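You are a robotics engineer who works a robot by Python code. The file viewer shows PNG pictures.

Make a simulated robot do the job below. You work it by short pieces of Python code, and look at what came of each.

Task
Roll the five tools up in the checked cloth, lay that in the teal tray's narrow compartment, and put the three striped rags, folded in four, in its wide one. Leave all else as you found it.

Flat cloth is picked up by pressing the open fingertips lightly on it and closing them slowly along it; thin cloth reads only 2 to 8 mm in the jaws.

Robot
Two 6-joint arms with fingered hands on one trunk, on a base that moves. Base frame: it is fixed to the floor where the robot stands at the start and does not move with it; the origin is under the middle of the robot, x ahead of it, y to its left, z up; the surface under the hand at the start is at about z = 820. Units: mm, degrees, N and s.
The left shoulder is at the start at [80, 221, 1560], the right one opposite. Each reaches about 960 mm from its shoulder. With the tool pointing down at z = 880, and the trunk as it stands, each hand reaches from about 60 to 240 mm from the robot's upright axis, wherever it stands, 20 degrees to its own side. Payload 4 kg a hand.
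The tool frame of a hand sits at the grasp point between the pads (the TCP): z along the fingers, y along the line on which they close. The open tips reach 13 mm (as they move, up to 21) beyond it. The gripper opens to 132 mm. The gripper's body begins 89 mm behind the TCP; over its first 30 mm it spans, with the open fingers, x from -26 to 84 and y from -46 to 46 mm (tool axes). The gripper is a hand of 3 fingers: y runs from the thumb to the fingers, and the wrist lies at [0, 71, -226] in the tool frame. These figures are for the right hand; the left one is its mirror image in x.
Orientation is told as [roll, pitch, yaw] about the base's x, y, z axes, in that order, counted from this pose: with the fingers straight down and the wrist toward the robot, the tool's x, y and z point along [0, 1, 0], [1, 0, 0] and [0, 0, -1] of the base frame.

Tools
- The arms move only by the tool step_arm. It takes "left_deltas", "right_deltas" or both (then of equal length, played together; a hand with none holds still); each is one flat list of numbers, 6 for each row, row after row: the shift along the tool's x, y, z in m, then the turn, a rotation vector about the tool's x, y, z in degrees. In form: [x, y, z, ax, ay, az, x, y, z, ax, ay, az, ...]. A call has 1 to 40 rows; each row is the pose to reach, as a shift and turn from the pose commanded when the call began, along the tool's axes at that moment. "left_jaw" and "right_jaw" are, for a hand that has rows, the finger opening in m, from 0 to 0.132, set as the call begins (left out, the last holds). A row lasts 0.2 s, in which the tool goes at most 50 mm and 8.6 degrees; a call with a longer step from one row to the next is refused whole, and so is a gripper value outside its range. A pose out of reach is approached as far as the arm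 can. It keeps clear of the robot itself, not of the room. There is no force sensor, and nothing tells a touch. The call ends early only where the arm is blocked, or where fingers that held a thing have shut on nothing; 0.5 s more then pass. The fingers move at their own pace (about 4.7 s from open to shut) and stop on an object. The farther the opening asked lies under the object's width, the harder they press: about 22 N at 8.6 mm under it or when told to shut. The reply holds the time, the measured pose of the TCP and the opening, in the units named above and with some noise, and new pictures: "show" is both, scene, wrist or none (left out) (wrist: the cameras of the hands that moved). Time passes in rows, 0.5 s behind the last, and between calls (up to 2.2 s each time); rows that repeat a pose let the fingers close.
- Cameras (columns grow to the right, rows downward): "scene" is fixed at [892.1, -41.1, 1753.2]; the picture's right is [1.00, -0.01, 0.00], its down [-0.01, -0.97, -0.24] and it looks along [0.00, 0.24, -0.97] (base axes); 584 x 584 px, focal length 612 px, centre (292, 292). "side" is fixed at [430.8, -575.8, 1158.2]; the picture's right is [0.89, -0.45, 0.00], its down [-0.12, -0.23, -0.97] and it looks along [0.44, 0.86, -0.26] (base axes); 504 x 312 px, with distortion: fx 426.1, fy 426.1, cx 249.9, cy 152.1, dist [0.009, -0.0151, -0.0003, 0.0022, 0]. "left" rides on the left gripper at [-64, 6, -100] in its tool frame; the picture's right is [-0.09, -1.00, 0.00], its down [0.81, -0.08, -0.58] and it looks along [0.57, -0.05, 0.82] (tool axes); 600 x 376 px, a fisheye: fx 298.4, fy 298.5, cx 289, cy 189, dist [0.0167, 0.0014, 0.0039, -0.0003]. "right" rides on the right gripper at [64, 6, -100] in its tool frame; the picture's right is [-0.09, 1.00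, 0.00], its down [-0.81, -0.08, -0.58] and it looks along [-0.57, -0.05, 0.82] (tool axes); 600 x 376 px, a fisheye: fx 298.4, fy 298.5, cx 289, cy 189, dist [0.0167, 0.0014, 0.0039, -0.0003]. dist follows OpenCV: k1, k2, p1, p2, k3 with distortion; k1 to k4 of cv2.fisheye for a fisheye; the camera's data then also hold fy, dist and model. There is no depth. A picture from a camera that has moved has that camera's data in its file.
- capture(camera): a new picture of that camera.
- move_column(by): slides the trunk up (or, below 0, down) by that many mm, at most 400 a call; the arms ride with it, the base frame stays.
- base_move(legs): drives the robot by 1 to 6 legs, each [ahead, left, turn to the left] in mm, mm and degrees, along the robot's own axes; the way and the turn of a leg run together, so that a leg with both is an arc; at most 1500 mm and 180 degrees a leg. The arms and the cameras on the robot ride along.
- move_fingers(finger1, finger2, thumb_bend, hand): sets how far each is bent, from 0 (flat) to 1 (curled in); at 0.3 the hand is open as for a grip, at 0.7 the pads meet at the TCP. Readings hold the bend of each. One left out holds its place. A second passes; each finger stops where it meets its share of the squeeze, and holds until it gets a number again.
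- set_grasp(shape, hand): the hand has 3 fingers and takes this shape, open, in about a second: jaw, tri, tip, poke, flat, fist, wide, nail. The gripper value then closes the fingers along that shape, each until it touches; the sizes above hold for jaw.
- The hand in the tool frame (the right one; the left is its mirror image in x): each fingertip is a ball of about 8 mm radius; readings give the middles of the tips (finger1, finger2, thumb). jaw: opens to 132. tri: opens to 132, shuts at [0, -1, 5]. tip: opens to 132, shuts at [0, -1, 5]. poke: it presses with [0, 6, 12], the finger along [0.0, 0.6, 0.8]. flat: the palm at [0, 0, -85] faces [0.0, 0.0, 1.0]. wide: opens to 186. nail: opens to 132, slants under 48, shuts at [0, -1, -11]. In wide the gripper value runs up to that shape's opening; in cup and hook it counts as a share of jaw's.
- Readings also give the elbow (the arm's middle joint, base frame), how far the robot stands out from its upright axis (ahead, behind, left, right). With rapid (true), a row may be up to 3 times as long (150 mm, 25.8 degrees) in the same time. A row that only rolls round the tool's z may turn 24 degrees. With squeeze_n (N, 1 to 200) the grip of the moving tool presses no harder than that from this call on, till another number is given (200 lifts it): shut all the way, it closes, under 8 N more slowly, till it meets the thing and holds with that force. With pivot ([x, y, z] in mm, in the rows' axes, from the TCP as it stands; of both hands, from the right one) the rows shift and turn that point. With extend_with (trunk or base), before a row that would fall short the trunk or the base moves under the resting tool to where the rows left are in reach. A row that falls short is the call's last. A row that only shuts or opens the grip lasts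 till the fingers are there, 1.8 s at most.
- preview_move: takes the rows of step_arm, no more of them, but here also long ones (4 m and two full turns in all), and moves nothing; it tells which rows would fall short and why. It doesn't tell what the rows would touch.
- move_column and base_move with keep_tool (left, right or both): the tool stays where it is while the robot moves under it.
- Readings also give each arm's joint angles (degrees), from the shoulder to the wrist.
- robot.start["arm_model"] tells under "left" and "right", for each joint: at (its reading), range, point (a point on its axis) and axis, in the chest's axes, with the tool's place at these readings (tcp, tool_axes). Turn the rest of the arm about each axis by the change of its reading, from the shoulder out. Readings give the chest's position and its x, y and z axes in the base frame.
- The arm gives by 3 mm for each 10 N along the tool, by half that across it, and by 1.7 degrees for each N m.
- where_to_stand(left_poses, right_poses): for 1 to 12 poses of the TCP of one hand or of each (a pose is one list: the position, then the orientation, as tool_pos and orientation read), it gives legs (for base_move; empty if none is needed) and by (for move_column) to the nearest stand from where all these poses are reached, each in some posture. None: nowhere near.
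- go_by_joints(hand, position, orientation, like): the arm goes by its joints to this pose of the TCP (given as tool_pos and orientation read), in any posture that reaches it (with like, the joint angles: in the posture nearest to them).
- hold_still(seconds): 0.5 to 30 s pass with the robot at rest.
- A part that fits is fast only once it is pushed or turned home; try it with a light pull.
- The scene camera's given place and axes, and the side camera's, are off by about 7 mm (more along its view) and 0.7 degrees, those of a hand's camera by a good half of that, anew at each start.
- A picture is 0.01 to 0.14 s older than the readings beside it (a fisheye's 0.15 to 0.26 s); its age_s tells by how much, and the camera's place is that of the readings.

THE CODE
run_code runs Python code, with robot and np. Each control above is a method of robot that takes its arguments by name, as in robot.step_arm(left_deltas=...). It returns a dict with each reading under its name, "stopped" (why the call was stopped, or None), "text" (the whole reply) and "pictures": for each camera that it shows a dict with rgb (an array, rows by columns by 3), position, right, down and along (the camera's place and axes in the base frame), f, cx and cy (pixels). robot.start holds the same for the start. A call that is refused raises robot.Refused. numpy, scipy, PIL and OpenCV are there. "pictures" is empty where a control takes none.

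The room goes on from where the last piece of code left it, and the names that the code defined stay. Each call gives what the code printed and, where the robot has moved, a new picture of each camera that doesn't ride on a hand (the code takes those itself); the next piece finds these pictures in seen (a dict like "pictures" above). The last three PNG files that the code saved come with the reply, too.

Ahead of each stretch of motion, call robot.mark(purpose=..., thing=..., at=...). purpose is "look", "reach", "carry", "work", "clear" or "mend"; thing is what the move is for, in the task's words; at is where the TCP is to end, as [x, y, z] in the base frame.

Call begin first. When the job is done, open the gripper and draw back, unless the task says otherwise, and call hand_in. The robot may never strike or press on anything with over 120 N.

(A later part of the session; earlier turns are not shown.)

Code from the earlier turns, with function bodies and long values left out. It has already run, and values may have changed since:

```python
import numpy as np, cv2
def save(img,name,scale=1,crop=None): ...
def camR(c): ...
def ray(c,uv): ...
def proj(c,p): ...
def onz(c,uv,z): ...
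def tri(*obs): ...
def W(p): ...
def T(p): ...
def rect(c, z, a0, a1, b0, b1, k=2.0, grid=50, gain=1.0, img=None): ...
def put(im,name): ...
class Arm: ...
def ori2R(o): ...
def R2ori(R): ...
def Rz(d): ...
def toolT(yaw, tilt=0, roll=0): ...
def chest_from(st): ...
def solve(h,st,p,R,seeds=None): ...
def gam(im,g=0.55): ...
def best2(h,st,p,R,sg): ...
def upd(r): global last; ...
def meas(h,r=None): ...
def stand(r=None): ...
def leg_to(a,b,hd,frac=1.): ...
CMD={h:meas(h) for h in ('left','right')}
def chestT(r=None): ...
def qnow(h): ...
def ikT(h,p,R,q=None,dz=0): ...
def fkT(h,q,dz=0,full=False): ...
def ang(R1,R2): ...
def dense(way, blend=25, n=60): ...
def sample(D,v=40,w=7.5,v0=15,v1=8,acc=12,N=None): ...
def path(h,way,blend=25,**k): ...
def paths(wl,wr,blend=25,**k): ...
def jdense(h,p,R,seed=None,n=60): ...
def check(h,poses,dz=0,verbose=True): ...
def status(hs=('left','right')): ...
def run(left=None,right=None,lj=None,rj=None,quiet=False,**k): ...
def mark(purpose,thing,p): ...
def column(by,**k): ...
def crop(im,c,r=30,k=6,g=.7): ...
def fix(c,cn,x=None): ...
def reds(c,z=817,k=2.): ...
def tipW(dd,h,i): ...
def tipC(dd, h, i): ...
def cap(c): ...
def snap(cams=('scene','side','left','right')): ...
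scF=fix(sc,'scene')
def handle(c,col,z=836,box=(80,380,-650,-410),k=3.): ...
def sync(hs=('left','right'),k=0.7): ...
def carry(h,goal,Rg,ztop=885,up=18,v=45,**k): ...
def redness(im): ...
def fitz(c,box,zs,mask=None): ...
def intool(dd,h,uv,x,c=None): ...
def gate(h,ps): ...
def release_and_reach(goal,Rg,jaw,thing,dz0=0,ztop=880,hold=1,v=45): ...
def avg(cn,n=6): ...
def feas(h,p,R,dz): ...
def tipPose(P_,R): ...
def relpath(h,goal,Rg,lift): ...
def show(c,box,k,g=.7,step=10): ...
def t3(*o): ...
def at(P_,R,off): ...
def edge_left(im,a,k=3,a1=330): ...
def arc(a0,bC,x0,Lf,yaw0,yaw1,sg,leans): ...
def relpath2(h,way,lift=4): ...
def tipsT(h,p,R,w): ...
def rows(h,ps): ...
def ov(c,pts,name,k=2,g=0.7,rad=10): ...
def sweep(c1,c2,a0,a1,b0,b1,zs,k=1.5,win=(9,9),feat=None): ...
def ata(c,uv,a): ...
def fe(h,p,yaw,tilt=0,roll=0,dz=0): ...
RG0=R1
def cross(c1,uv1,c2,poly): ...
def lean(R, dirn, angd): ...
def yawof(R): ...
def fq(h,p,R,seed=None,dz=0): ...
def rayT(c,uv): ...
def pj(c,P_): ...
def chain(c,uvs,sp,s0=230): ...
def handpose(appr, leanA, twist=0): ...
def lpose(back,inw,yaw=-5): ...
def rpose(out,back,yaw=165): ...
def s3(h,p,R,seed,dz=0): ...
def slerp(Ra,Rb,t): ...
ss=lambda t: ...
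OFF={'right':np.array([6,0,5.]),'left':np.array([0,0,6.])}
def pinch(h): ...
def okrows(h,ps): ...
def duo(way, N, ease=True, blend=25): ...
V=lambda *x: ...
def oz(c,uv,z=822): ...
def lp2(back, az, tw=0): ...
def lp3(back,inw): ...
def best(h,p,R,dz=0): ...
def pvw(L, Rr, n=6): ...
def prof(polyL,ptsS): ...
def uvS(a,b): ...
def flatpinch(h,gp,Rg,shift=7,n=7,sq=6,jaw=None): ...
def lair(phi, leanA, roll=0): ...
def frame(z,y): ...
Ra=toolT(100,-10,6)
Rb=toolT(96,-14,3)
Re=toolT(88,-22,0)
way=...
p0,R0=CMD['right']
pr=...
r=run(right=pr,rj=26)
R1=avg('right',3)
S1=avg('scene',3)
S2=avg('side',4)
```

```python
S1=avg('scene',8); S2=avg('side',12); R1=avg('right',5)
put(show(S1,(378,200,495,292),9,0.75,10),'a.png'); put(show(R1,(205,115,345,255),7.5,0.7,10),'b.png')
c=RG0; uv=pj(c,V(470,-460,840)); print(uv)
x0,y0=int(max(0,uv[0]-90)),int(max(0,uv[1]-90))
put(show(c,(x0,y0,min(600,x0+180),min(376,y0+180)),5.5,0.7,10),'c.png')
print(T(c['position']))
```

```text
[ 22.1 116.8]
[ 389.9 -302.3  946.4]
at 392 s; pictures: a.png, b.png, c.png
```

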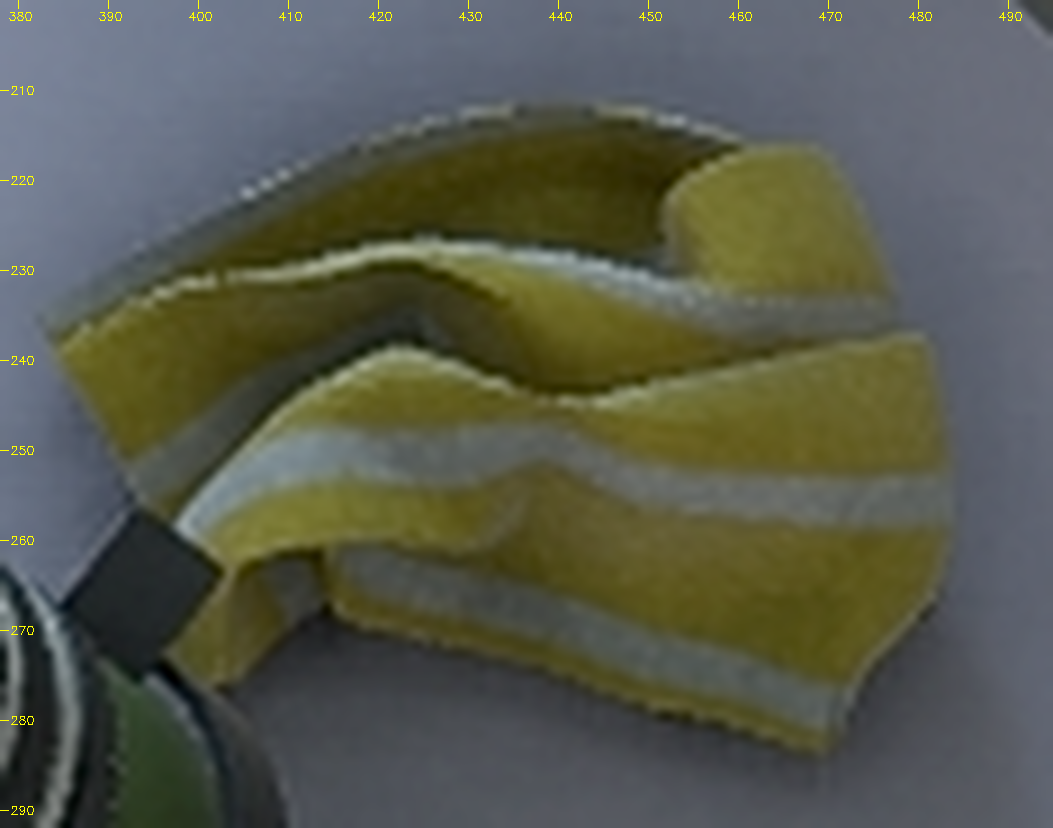

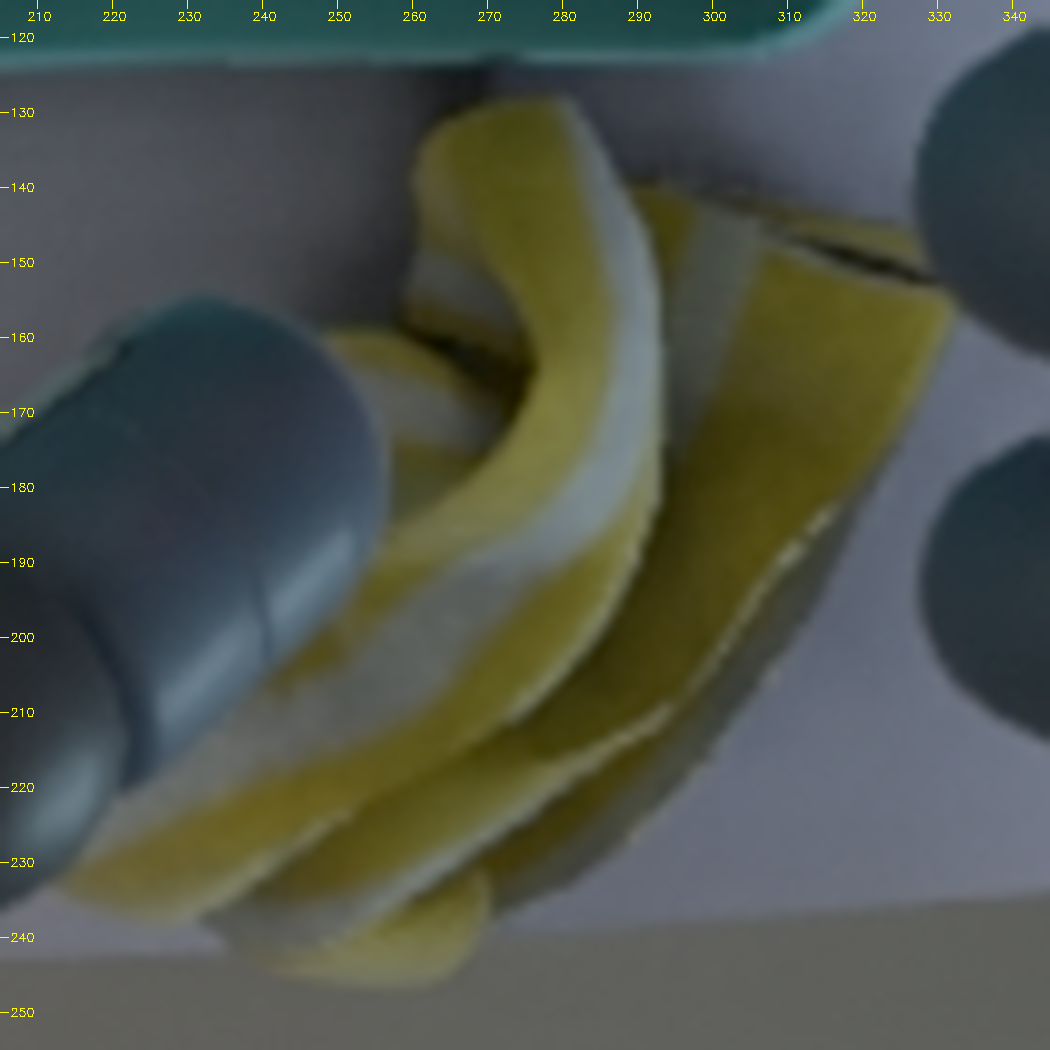

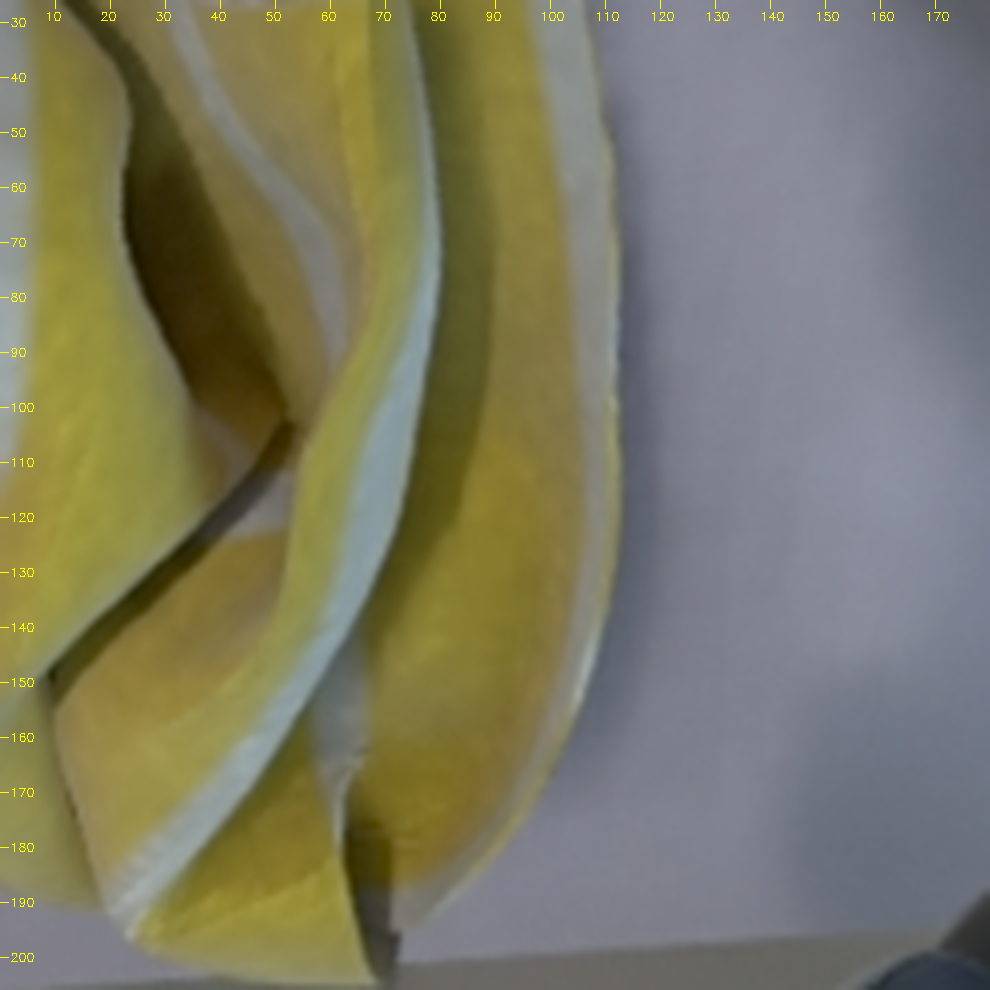

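```python
put(show(S2,(305,148,380,185),14,0.6,5),'a.png')
print('corner',t3((S1,(470,284)),(S2,(371,177.7))))
edge=[(470,284),(472,278),(476,272),(481,267),(483.5,257),(482.5,245),(480.5,237)]
for uv in [(369.5,173),(369.5,169),(367,165),(362,162)]: print('side edge',uv,cross(S2,uv,S1,edge))
st0=[(417,263),(430,266),(445,271),(458,275),(470,279)]
for uv in [(366,174.5),(360,176),(352,177.5),(345,177),(338,173),(334,169.5)]: print('stripe0',uv,cross(S2,uv,S1,st0))
st1=[(400,258),(410,251),(425,251),(437,250),(450,254),(465,255),(483,256)]
for uv in [(358,162),(350,161.5),(343,162),(336,164.5),(330,168),(327,174)]: print('stripe1',uv,cross(S2,uv,S1,st1))
```

```text
corner (array([ 468.8, -539.6,  830. ]), [0.1, 0.1])
side edge (369.5, 173) (array([ 477. , -534.7,  839.4]), 0.0)
side edge (369.5, 169) (array([ 474.8, -534.1,  850.5]), 0.0)
side edge (367, 165) (array([ 505.8, -525.5,  851.7]), 0.0)
side edge (362, 162) (array([ 517.4, -511.8,  855.4]), 0.1)
stripe0 (366, 174.5) (array([ 468.3, -527.1,  837.2]), 0.1)
stripe0 (360, 176) (array([ 462.6, -512.9,  833.5]), 0.1)
stripe0 (352, 177.5) (array([ 454.4, -494.5,  830. ]), 0.0)
stripe0 (345, 177) (array([ 445.5, -478.2,  832.3]), 0.0)
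stripe0 (338, 173) (array([ 430.3, -462.3,  845.6]), 0.1)
stripe0 (334, 169.5) (array([ 425.6, -457.3,  855.1]), 4.4)
stripe1 (358, 162) (array([ 484.2, -504.3,  863.5]), 0.1)
stripe1 (350, 161.5) (array([ 466.3, -486. ,  867.8]), 0.0)
stripe1 (343, 162) (array([ 458.3, -469.9,  867.1]), 0.1)
stripe1 (336, 164.5) (array([ 442.7, -455. ,  863.4]), 0.1)
stripe1 (330, 168) (array([ 432.7, -442. ,  855.8]), 0.1)
stripe1 (327, 174) (array([ 417.3, -437.5,  844.2]), 0.0)
at 392 s; pictures: a.png
```

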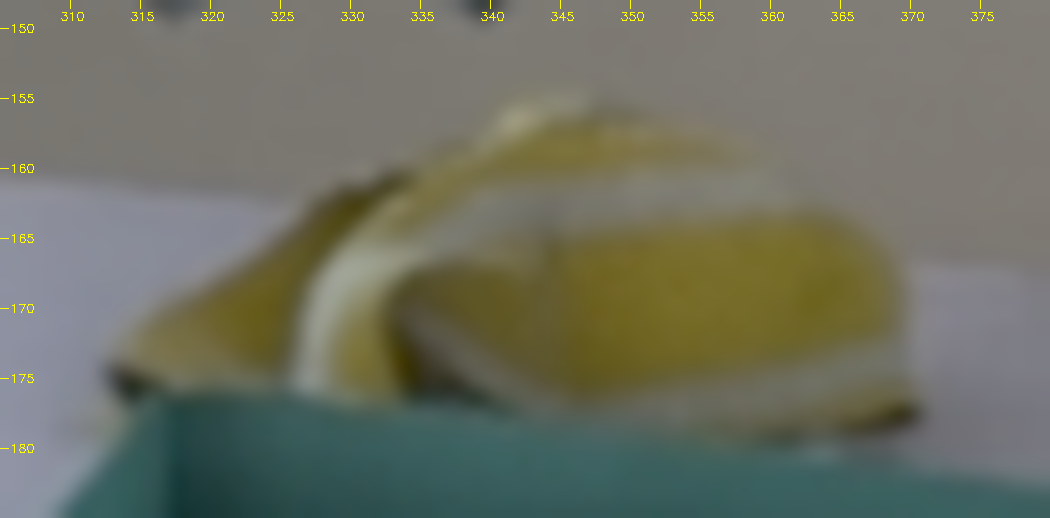

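```python
gp=V(472,-524,836)
for dz in (-110,-150,-190):
    print(dz,[ (ro,s3('right',gp,toolT(108,0,ro),[10,40,50,-30,-70,-100],dz)) for ro in (0,6,10,14,18)])
def elbow(h,q,dz=0):
    return None
for dz in (-190,-150,0,134):
    print(dz,[s3('left',p,R_,[0,-10,90,70,-87,0],dz) for p,R_ in (((175,-40,985),lair(-52,80)),((175,-20,985),lair(-40,65)),((200,0,985),lair(-30,60)))], s3('left',CMD['left'][0],CMD['left'][1],None,dz))
print(T(np.array(r['left_elbow'])),T(np.array(r['right_elbow'])))
```

```text
-110 [(0, '10/-38/-55/-108!'), (6, '10/-37/-50/-106!'), (10, '10/-36/-47/-104!'), (14, '19/-34/-47/-105!'), (18, '28/-30/-47/-107')]
-150 [(0, '10/-37/-58/-110!'), (6, '22/-33/-58/-112!'), (10, '19/-34/-53/-108'), (14, '33/-29/-56/-112'), (18, '40/-27/-55/-113')]
-190 [(0, '11/-37/-61/-112!'), (6, '20/-34/-60/-112'), (10, '34/-30/-63/-115'), (14, '42/-27/-63/-116'), (18, '48/-25/-62/-116')]
-190 ['131/85/-96/38', '141/69/-95/60', '142/60/-93/70'] 127/48/-115/93!
-150 ['126/84/-95/30', '137/69/-92/52', '138/60/-89/63'] 124/44/-115/86!
0 ['102/82/-92/5', '116/70/-82/27', '118/63/-75/38'] 110/37/-103/68
134 ['72/82/-89/-18', '90/74/-75/6', '93/70/-67/17'] 89/36/-85/55
[-149.8  173.7 1069. ] [ -72.7 -306.1 1105. ]
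at 392 s; pictures: none, as the robot has not moved
```

```python
Rg=toolT(112,-3,13)
cor=V(469,-540,0); es=V(np.cos(np.radians(114)),np.sin(np.radians(114)),0); et=V(np.cos(np.radians(24)),np.sin(np.radians(24)),0)
pin=cor+8*es+21*et+V(0,0,828.5); gp=pin-Rg@V(0,0,5)
for t_ in tipsT('right',gp,Rg,28): print(t_.round(1))
RLa=lair(-42,72); pLa=V(175,-30,985)
pl=path('left',[(pLa,RLa)],v=20,w=7,v0=8,v1=6); gate('left',pl)
pr=path('right',[(V(405,-495,925),toolT(108,-3,16))],v=14,w=5,v0=8,v1=6); gate('right',pr)
mark('reach','yellow striped rag',gp)
r=run(left=pl,right=pr,lj=32,rj=30)
column(-152,keep_tool='both'); sync(k=0.7); status()
pr=path('right',[(gp+V(-6,0,52),Rg)],v=20,w=5,v0=8,v1=6); gate('right',pr)
r=run(right=pr)
R1=avg('right',4); RY=R1
ov(R1,[V(469,-540,830)]+[p-V(0,0,5) for p in tipsT('right',gp,Rg,30)],'a.png')
```

```text
[ 465.8 -508.   827. ]
[ 487.6 -499.5  832.3]
[ 493.  -544.7  828.3]
left rows 9 min margin 14 err 0.0 q end [  2. -19. 111.  76. -81.  17.] elbow min 111 j6 -101..-81
right rows 7 min margin 40 err 0.0 q end [  14.   36.   57.  -24.  -61. -116.] elbow min 57 j6 -75..-61
left pos [175.  -29.2 984.7] err [ 0.   0.8 -0.3] ang err 0.2 w 33.3 tips [[-11.8, 24.5, 4.4], [12.4, 24.5, 4.8], [0.3, -25.2, 4.0]] q [  2. -19. 112.  76. -81.  17.]
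right pos [ 404.9 -495.3  925.2] err [-0.1 -0.3  0.2] ang err 0.1 w 30.0 tips [[12.6, 23.2, 4.8], [-11.9, 23.2, 5.2], [0.6, -23.9, 4.1]] q [  15.   35.   59.  -24.  -61. -116.]
t 394.0 stopped None chest z 1442.7
wall 2
left pos [175.1 -30.7 984.7] err [ 0.  -0.2 -0.1] ang err 0.1 w 33.3 tips [[-11.8, 24.5, 4.4], [12.4, 24.5, 4.8], [0.3, -25.2, 4.0]] q [  1. -15. 135.  73. -88.  43.]
right pos [ 405.6 -495.2  925.6] err [ 0.2 -0.1  0.2] ang err 0.0 w 30.0 tips [[12.6, 23.2, 4.8], [-11.9, 23.2, 5.2], [0.6, -23.9, 4.1]] q [  15.   40.   77.  -21.  -82. -125.]
t 396.9 stopped None chest z 1290.7
right rows 6 min margin 32 err 0.0 q end [  15.   59.   34.  -23.  -61. -121.] elbow min 34 j6 -80..-61
right pos [ 478.1 -525.8  885.5] err [ 0.2 -1.   0.1] ang err 0.2 w 30.0 tips [[12.6, 23.2, 4.8], [-11.9, 23.2, 5.2], [0.6, -23.9, 4.1]] q [  15.   57.   37.  -22.  -62. -122.]
t 398.6 stopped None chest z 1290.8
wall 1
at 399 s; pictures: scene, side, a.png
```

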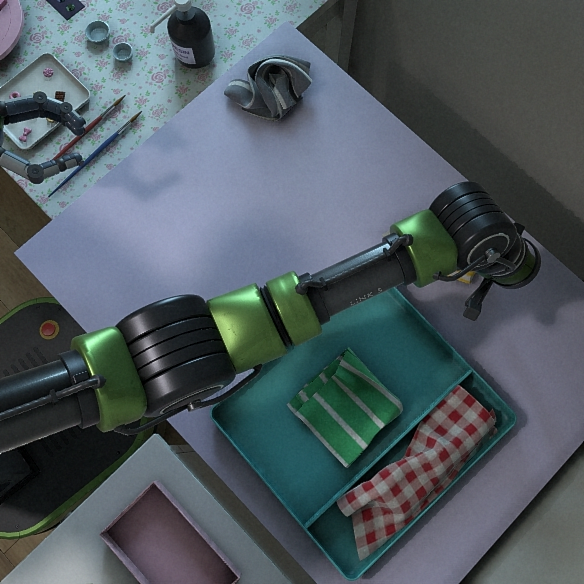

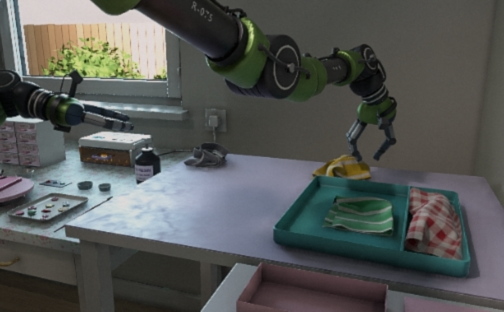

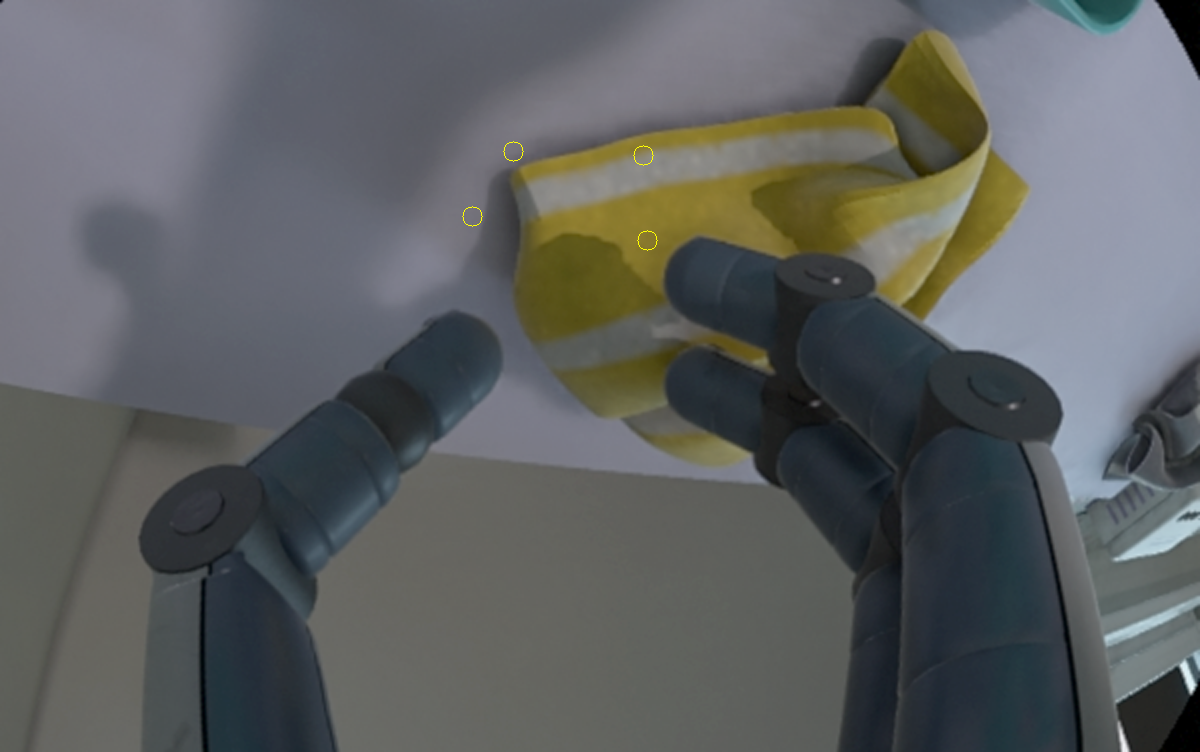

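```python
S2=avg('side',8)
print(t3((RY,(256.5,86)),(S2,(371,177.7))),t3((RY,(256.5,86)),(S1,(470,284))),t3((RY,(256.5,86)),(S1,(470,284)),(S2,(371,177.7))))
edge=[(470,284),(472,278),(476,272),(481,267),(483.5,257),(482.5,245),(480.5,237)]
for uv in [(259,100),(261,115),(258,135),(260,160),(272,180),(290,200)]: print(uv,cross(RY,uv,S1,edge))
hem=[(415,267),(430,271),(445,277),(458,281),(470,284)]
for uv in [(290,76),(325,66),(370,59),(420,53)]: print('hem',uv,cross(RY,uv,S1,hem),oz(RY,uv,823).round(0))
```

```text
(array([ 475.5, -538.9,  828. ]), [0.3, 0.3]) (array([ 461.6, -540.2,  851.8]), [1.8, 1.8]) (array([ 471.6, -539.3,  829.6]), [2.8, 2.5, 0.4])
(259, 100) (array([ 486.8, -534.6,  821.5]), 0.0)
(261, 115) (array([ 488.2, -533.2,  833.5]), 0.0)
(258, 135) (array([ 495.1, -533.1,  841.3]), 0.0)
(260, 160) (array([ 484. , -533.7,  871.4]), 1.2)
(272, 180) (array([ 482.7, -530.4,  883.4]), 0.3)
(290, 200) (array([ 463.2, -532. ,  909.6]), 0.0)
hem (290, 76) (array([ 453.5, -530.5,  855.9]), 0.1) [ 468. -523.  823.]
hem (325, 66) (array([ 447.9, -517.3,  850.8]), 0.0) [ 458. -508.  823.]
hem (370, 59) (array([ 440.6, -498.8,  846.3]), 0.0) [ 447. -488.  823.]
hem (420, 53) (array([ 431.4, -472.6,  837.4]), 0.0) [ 434. -463.  823.]
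at 399 s; pictures: none, as the robot has not moved
```

```python
Rg=toolT(114,-6,12)
pin=V(482,-523.5,829.3); gp=pin-Rg@V(0,0,5)
for t_ in tipsT('right',gp,Rg,30): print(t_.round(1))
ps=path('right',[(gp+V(0,0,22),Rg),(gp,Rg)],blend=10,v=11,w=5,v0=8,v1=2.5,acc=4); gate('right',ps)
r=run(right=ps)
R1=cap('right'); ov(R1,[],'a.png')
```

```text
[ 461.9 -507.1  829.2]
[ 483.5 -498.1  834.2]
[ 491.2 -544.6  827.9]
right rows 7 min margin 4 err 57.4 q end [  15.   61.   22.  -20.  -53. -122.] elbow min 6 j6 -59..-47
Traceback (most recent call last):
  File "code212", line 5, in <module>
    ps=path('right',[(gp+V(0,0,22),Rg),(gp,Rg)],blend=10,v=11,w=5,v0=8,v1=2.5,acc=4); gate('right',ps)
                                                                                      ~~~~^^^^^^^^^^^^
  File "code29", line 3, in gate
    m,e=check(h,ps); assert e<1 and m>0.3,('path not in reach',m,e)
                            ^^^^^^^^^^^^^
AssertionError: ('path not in reach', np.float64(4.338848676886773), np.float64(57.39443547078567))
at 399 s; pictures: none, as the robot has not moved
```

```python
for ro in (14,16,18):
    Rg=toolT(114,-5.5,ro); gp=V(484.5,-523,829.8)-Rg@V(0,0,5); print(ro,s3('right',gp,Rg,None),[t_.round(1) for t_ in tipsT('right',gp,Rg,30)])
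Rg=toolT(114,-6,17); pin=V(485,-522.5,830.0); gp=pin-Rg@V(0,0,5)
for t_ in tipsT('right',gp,Rg,30): print(t_.round(1))
ps=path('right',[(gp+V(0,0,24),Rg),(gp,Rg)],blend=10,v=11,w=5,v0=8,v1=2.5,acc=4); gate('right',ps)
r=run(right=ps)
R1=cap('right'); ov(R1,[],'a.png')
```

```text
14 2/-24/-41/-115! [array([ 464.4, -506.6,  829.1]), array([ 485.9, -497.6,  834.9]), array([ 493.6, -544.1,  828.6])]
16 2/-23/-39/-115! [array([ 464.5, -506.5,  828.7]), array([ 485.9, -497.7,  835.3]), array([ 493.6, -544.1,  828.6])]
18 17/-19/-45/-119 [array([ 464.6, -506.4,  828.3]), array([ 485.8, -497.8,  835.7]), array([ 493.6, -544.1,  828.5])]
[ 465.1 -505.9  828.9]
[ 486.3 -497.3  835.9]
[ 494.1 -543.6  828.5]
right rows 7 min margin 3 err 3.2 q end [  16.   69.    5.  -22.  -40. -116.] elbow min 5 j6 -59..-40
Traceback (most recent call last):
  File "code213", line 6, in <module>
    ps=path('right',[(gp+V(0,0,24),Rg),(gp,Rg)],blend=10,v=11,w=5,v0=8,v1=2.5,acc=4); gate('right',ps)
                                                                                      ~~~~^^^^^^^^^^^^
  File "code29", line 3, in gate
    m,e=check(h,ps); assert e<1 and m>0.3,('path not in reach',m,e)
                            ^^^^^^^^^^^^^
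AssertionError: ('path not in reach', np.float64(2.9864323216958084), np.float64(3.1909847010063674))
at 399 s; pictures: none, as the robot has not moved
```

```python
Rg=toolT(113,-5,14); pin=V(485,-522.5,829.6); gp=pin-Rg@V(0,0,5)
for t_ in tipsT('right',gp,Rg,30): print(t_.round(1))
print(s3('right',gp,Rg,None,-42),s3('right',gp+V(0,0,50),Rg,None))
ps=path('right',[(gp+V(0,0,50),Rg)],v=8,w=3,v0=6,v1=3); gate('right',ps)
r=run(right=ps,quiet=True)
column(-42)
for h in ('left','right'): CMD[h]=(CMD[h][0]-V(0,0,42),CMD[h][1])
status()
ps=path('right',[(gp,Rg)],v=5,w=3,v0=4,v1=2,acc=2); gate('right',ps)
r=run(right=ps)
R1=cap('right'); ov(R1,[],'a.png')
```

```text
[ 465.2 -505.7  828.7]
[ 486.9 -497.1  834.5]
[ 493.8 -543.8  828.6]
25/-21/-56/-121 28/-20/-58/-121
right rows 2 min margin 26 err 0.0 q end [  15.   62.   28.  -20.  -58. -121.] elbow min 28 j6 -59..-58
left pos [174.8 -30.1 943.2] err [-0.2  0.4  0.4] ang err 0.1 w 33.3 tips [[-11.8, 24.5, 4.4], [12.4, 24.5, 4.8], [0.3, -25.2, 4.0]] q [  2. -15. 135.  73. -88.  43.]
right pos [ 483.6 -524.1  842.7] err [-0.4 -0.7  0.3] ang err 0.5 w 30.2 tips [[12.6, 23.2, 4.8], [-11.9, 23.2, 5.2], [0.6, -23.9, 4.1]] q [  15.   60.   32.  -20.  -60. -122.]
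t 400.9 stopped None chest z 1249.3
right rows 3 min margin 22 err 0.0 q end [  15.   63.   24.  -21.  -56. -121.] elbow min 24 j6 -57..-56
right pos [ 484.6 -524.3  837.3] err [ 0.5 -0.9  2.9] ang err 0.4 w 31.5 tips [[12.6, 23.2, 4.8], [-11.9, 23.2, 5.2], [0.6, -23.9, 4.1]] q [  15.   61.   29.  -21.  -58. -122.]
t 402.0 stopped None chest z 1249.4
wall 3
at 402 s; pictures: scene, side, a.png
```

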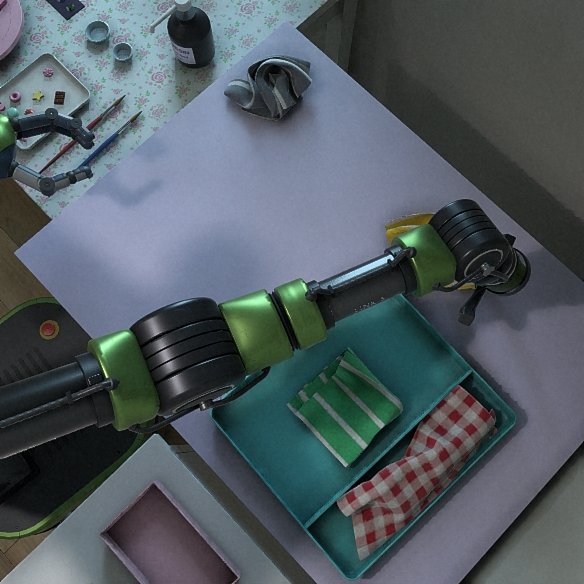

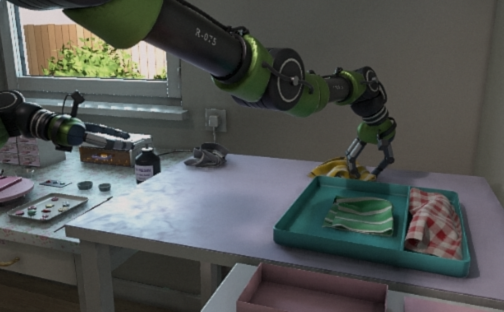

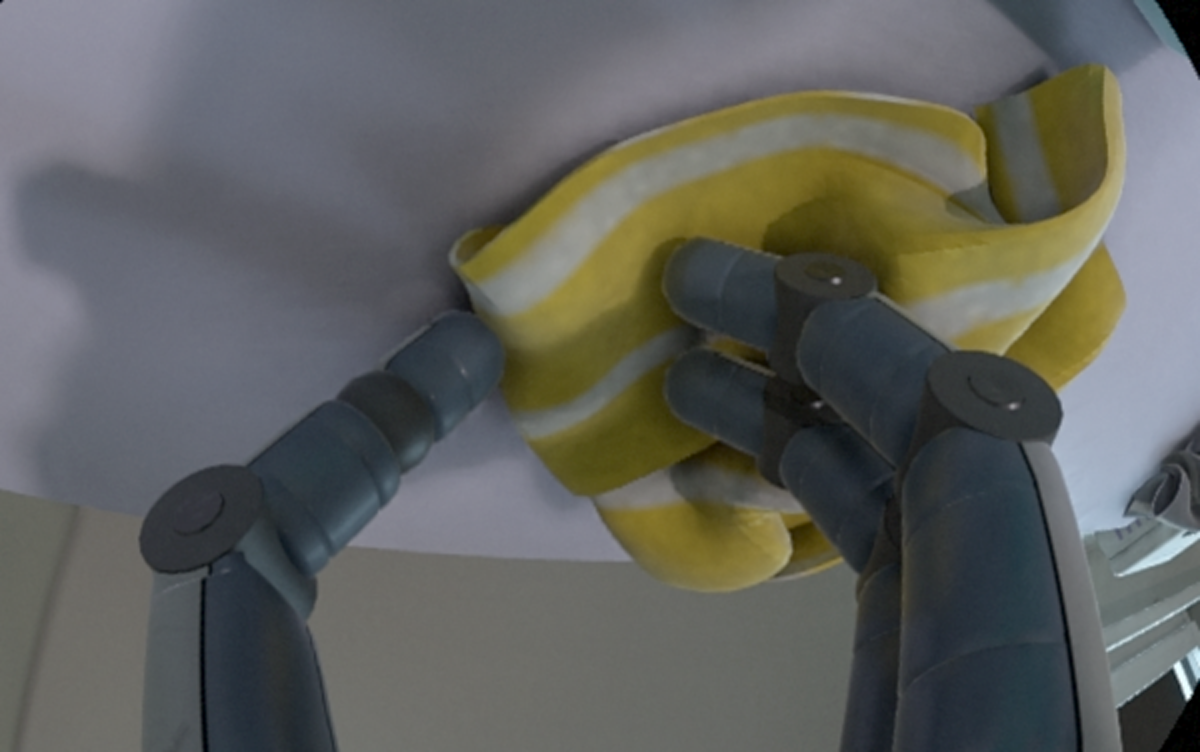

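```python
R1=avg('right',8); S2=avg('side',10)
put(show(R1,(205,80,345,260),6,0.6,10),'a.png'); put(show(S2,(335,150,395,188),16,0.6,5),'b.png'); put(show(RY,(240,60,330,220),6,0.6,10),'c.png')
```

```text
at 402 s; pictures: a.png, b.png, c.png
```

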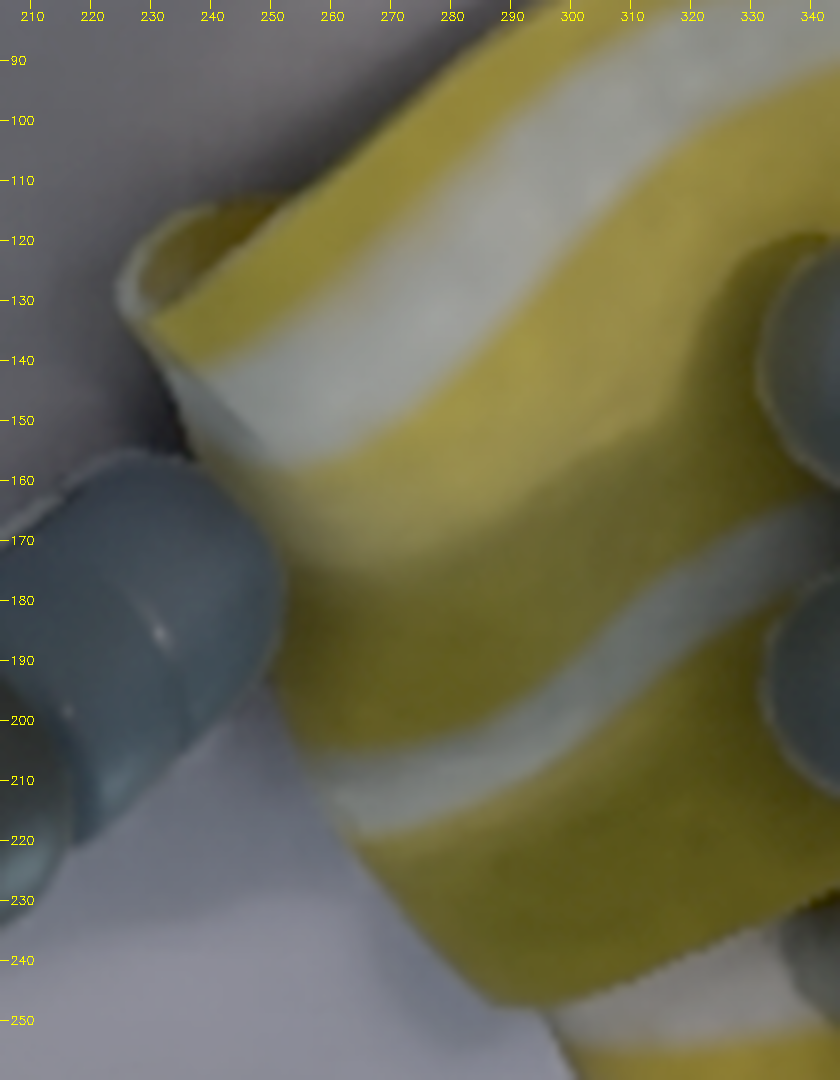

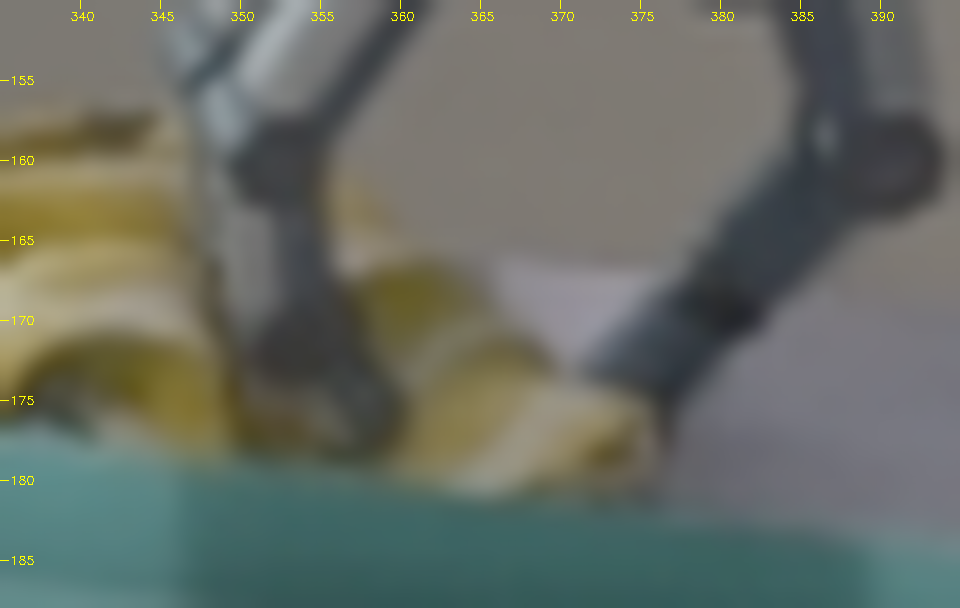

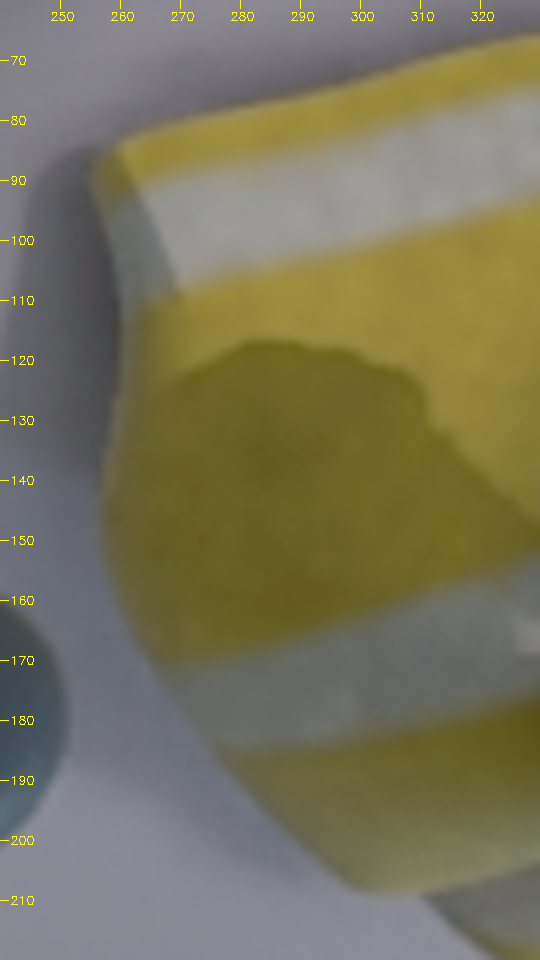

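```python
gp,Rg=CMD['right']
r=run(right=[(gp+V(0,0,0.3),Rg)]*7,rj=0,squeeze_n=7)
R1=cap('right'); ov(R1,[],'a.png')
```

```text
right pos [ 484.9 -523.6  838.2] err [ 0.8 -0.3  3.5] ang err 0.3 w 0.0 tips [[11.5, 7.7, 6.0], [-12.4, 3.9, 5.4], [0.6, -5.9, 4.1]] q [  15.   61.   29.  -20.  -58. -122.]
t 405.8 stopped None chest z 1249.3
wall 17
at 406 s; pictures: scene, side, a.png
```

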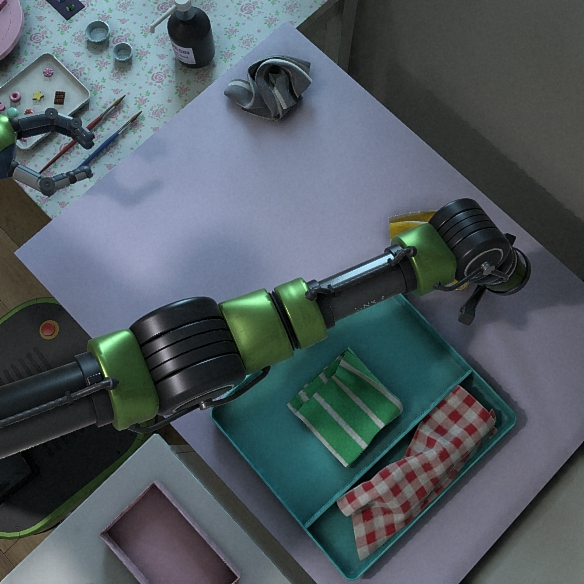

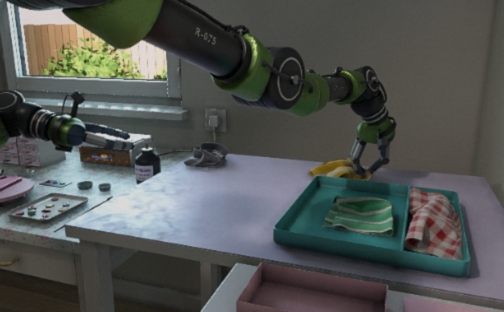

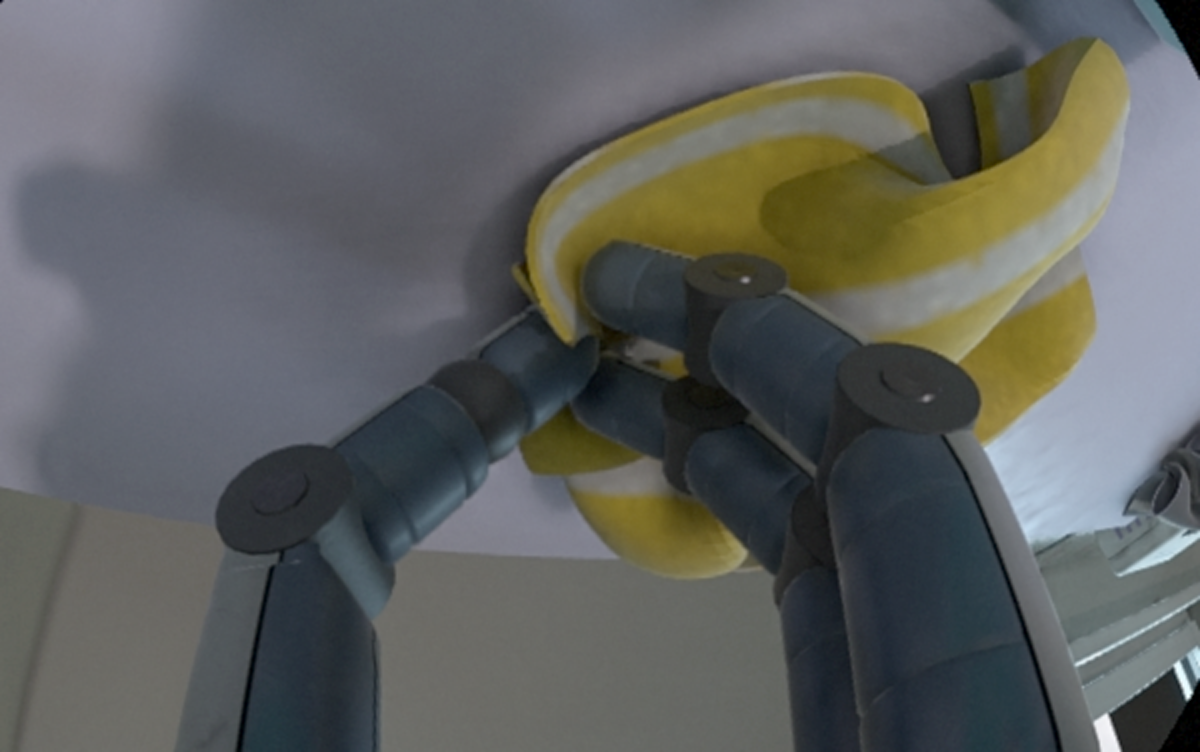

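```python
p0,R0=CMD['right']
pr=[(p0+V(0,0,2),R0)]+sample(dense([(p0+V(0,0,2),R0),(p0+V(-2,2,25),R0),(p0+V(-12,22,62),R0)],12),v=16,v0=4,v1=8,acc=4); gate('right',pr)
mark('carry','yellow striped rag',V(235,-205,1142))
r=run(right=pr,rj=0,squeeze_n=9)
R1=cap('right'); ov(R1,[],'a.png'); S2=avg('side',4); put(show(S2,(305,125,405,188),10,0.6,5),'b.png')
```

```text
right rows 8 min margin 22 err 0.0 q end [  14.   56.   48.  -19.  -72. -126.] elbow min 24 j6 -72..-56
right pos [ 471.4 -501.5  896.1] err [-0.7 -0.1 -0.6] ang err 0.4 w 0.0 tips [[11.5, 7.7, 6.0], [-12.1, 4.2, 3.9], [0.6, -5.9, 4.1]] q [  14.   55.   51.  -19.  -74. -126.]
t 407.8 stopped None chest z 1249.3
wall 8
at 408 s; pictures: scene, side, a.png, b.png
```

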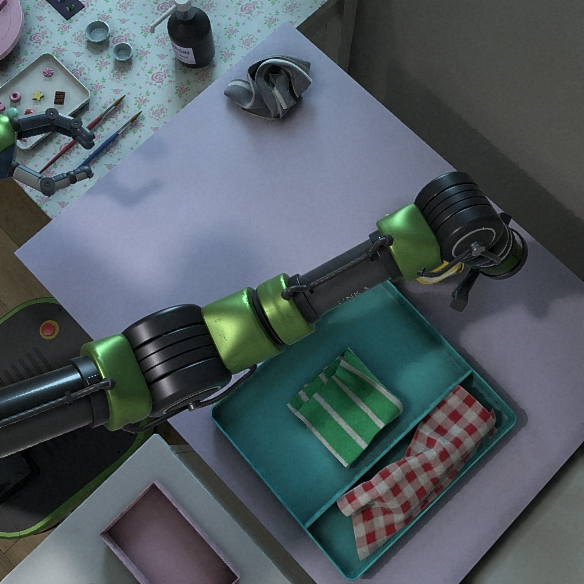

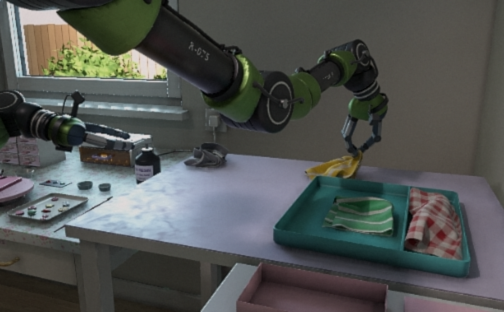

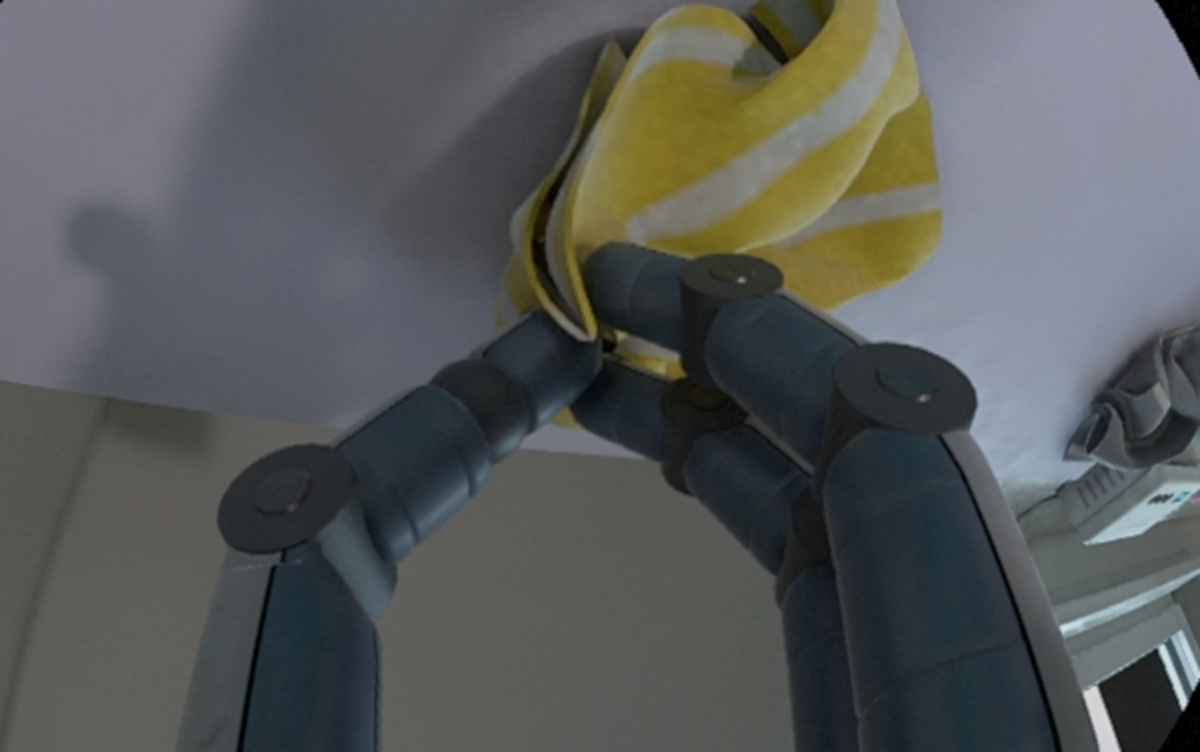

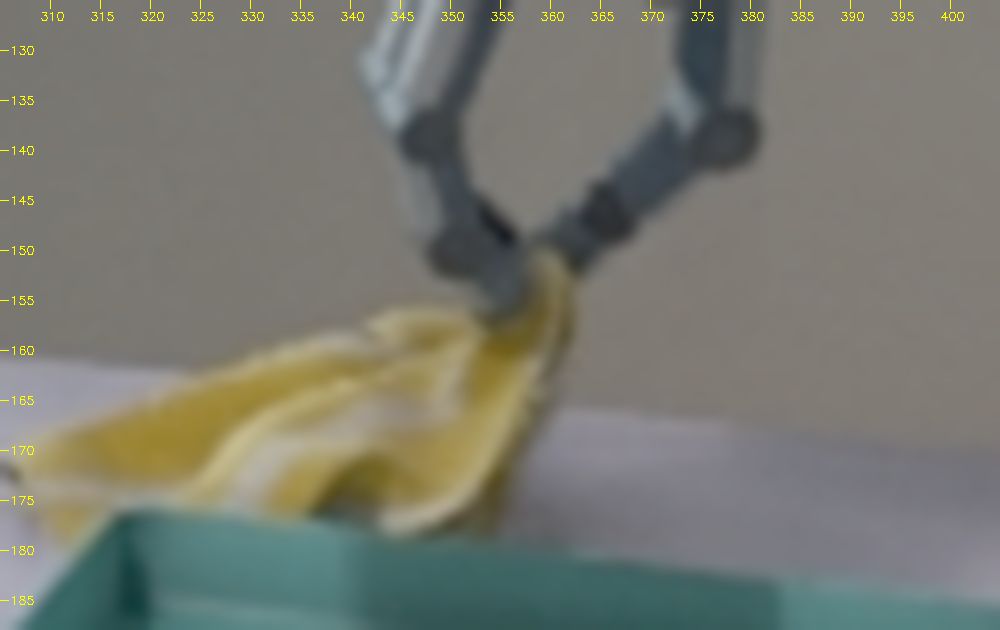

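```python
z0=r['chest position'][2]
rr=column(240,keep_tool='left'); dzc=rr['chest position'][2]-z0; print(dzc,rr['stopped'])
CMD['right']=(CMD['right'][0]+V(0,0,dzc),CMD['right'][1]); sync(k=0.7); status()
RRh=toolT(128,0,14); pRh=V(262,-215,1128)
pr=path('right',[(V(400,-370,1138),toolT(120,-2,14)),(pRh,RRh)],blend=60,v=30,w=5,v0=6,v1=3,acc=3.5); gate('right',pr)
pl=path('left',[(V(180,-50,1000),lair(-52,84))],v=10,w=3,v0=5,v1=4); gate('left',pl)
n=max(len(pl),len(pr)); pl2=pl+[pl[-1]]*(n-len(pl)); pr2=pr+[pr[-1]]*(n-len(pr))
t=robot.preview_move(left_deltas=rows('left',pl2),right_deltas=rows('right',pr2))['text'].split('\n')[0]; print(n,t)
if t.startswith('every'):
    r=run(left=pl,right=pr)
    L1=avg('left',3); R1=avg('right',3); S2=avg('side',6); S1=avg('scene',4)
    ov(L1,[],'a.png'); ov(R1,[],'b.png'); put(show(S2,(160,40,280,200),6,0.6,10),'c.png')
```

```text
239.60000000000014 None
left pos [174.8 -30.  942. ] err [-0.1  0.2 -0.2] ang err 0.0 w 33.3 tips [[-11.8, 24.5, 4.4], [12.4, 24.5, 4.8], [0.3, -25.2, 4.0]] q [  2. -17.  95.  78. -78.   3.]
right pos [ 472.  -501.5 1135.4] err [-0.  -0.1 -0.3] ang err 0.1 w 0.0 tips [[11.5, 7.7, 6.0], [-12.1, 4.2, 3.9], [0.6, -5.9, 4.1]] q [  14.   55.   51.  -19.  -74. -126.]
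t 412.0 stopped None chest z 1488.9
right rows 20 min margin 15 err 0.0 q end [ -14.   16.  117.  -29. -100. -127.] elbow min 51 j6 -100..-73
left rows 7 min margin 26 err 0.0 q end [  3. -12.  93.  86. -89.  -5.] elbow min 93 j6 -89..-79
20 every row is in reach
left pos [ 179.8  -49.1 1000.5] err [-0.2  0.9  0.5] ang err 0.3 w 33.3 tips [[-11.8, 24.5, 4.4], [12.4, 24.5, 4.8], [0.3, -25.2, 4.0]] q [  3. -12.  93.  86. -89.  -5.]
right pos [ 260.6 -215.2 1128.6] err [-1.4 -0.2  0.6] ang err 0.5 w 0.0 tips [[11.5, 7.7, 6.0], [-12.1, 4.2, 3.9], [0.6, -5.9, 4.1]] q [ -14.   16.  118.  -28. -100. -127.]
t 418.0 stopped None chest z 1488.8
wall 14
at 419 s; pictures: scene, side, a.png, b.png, c.png
```

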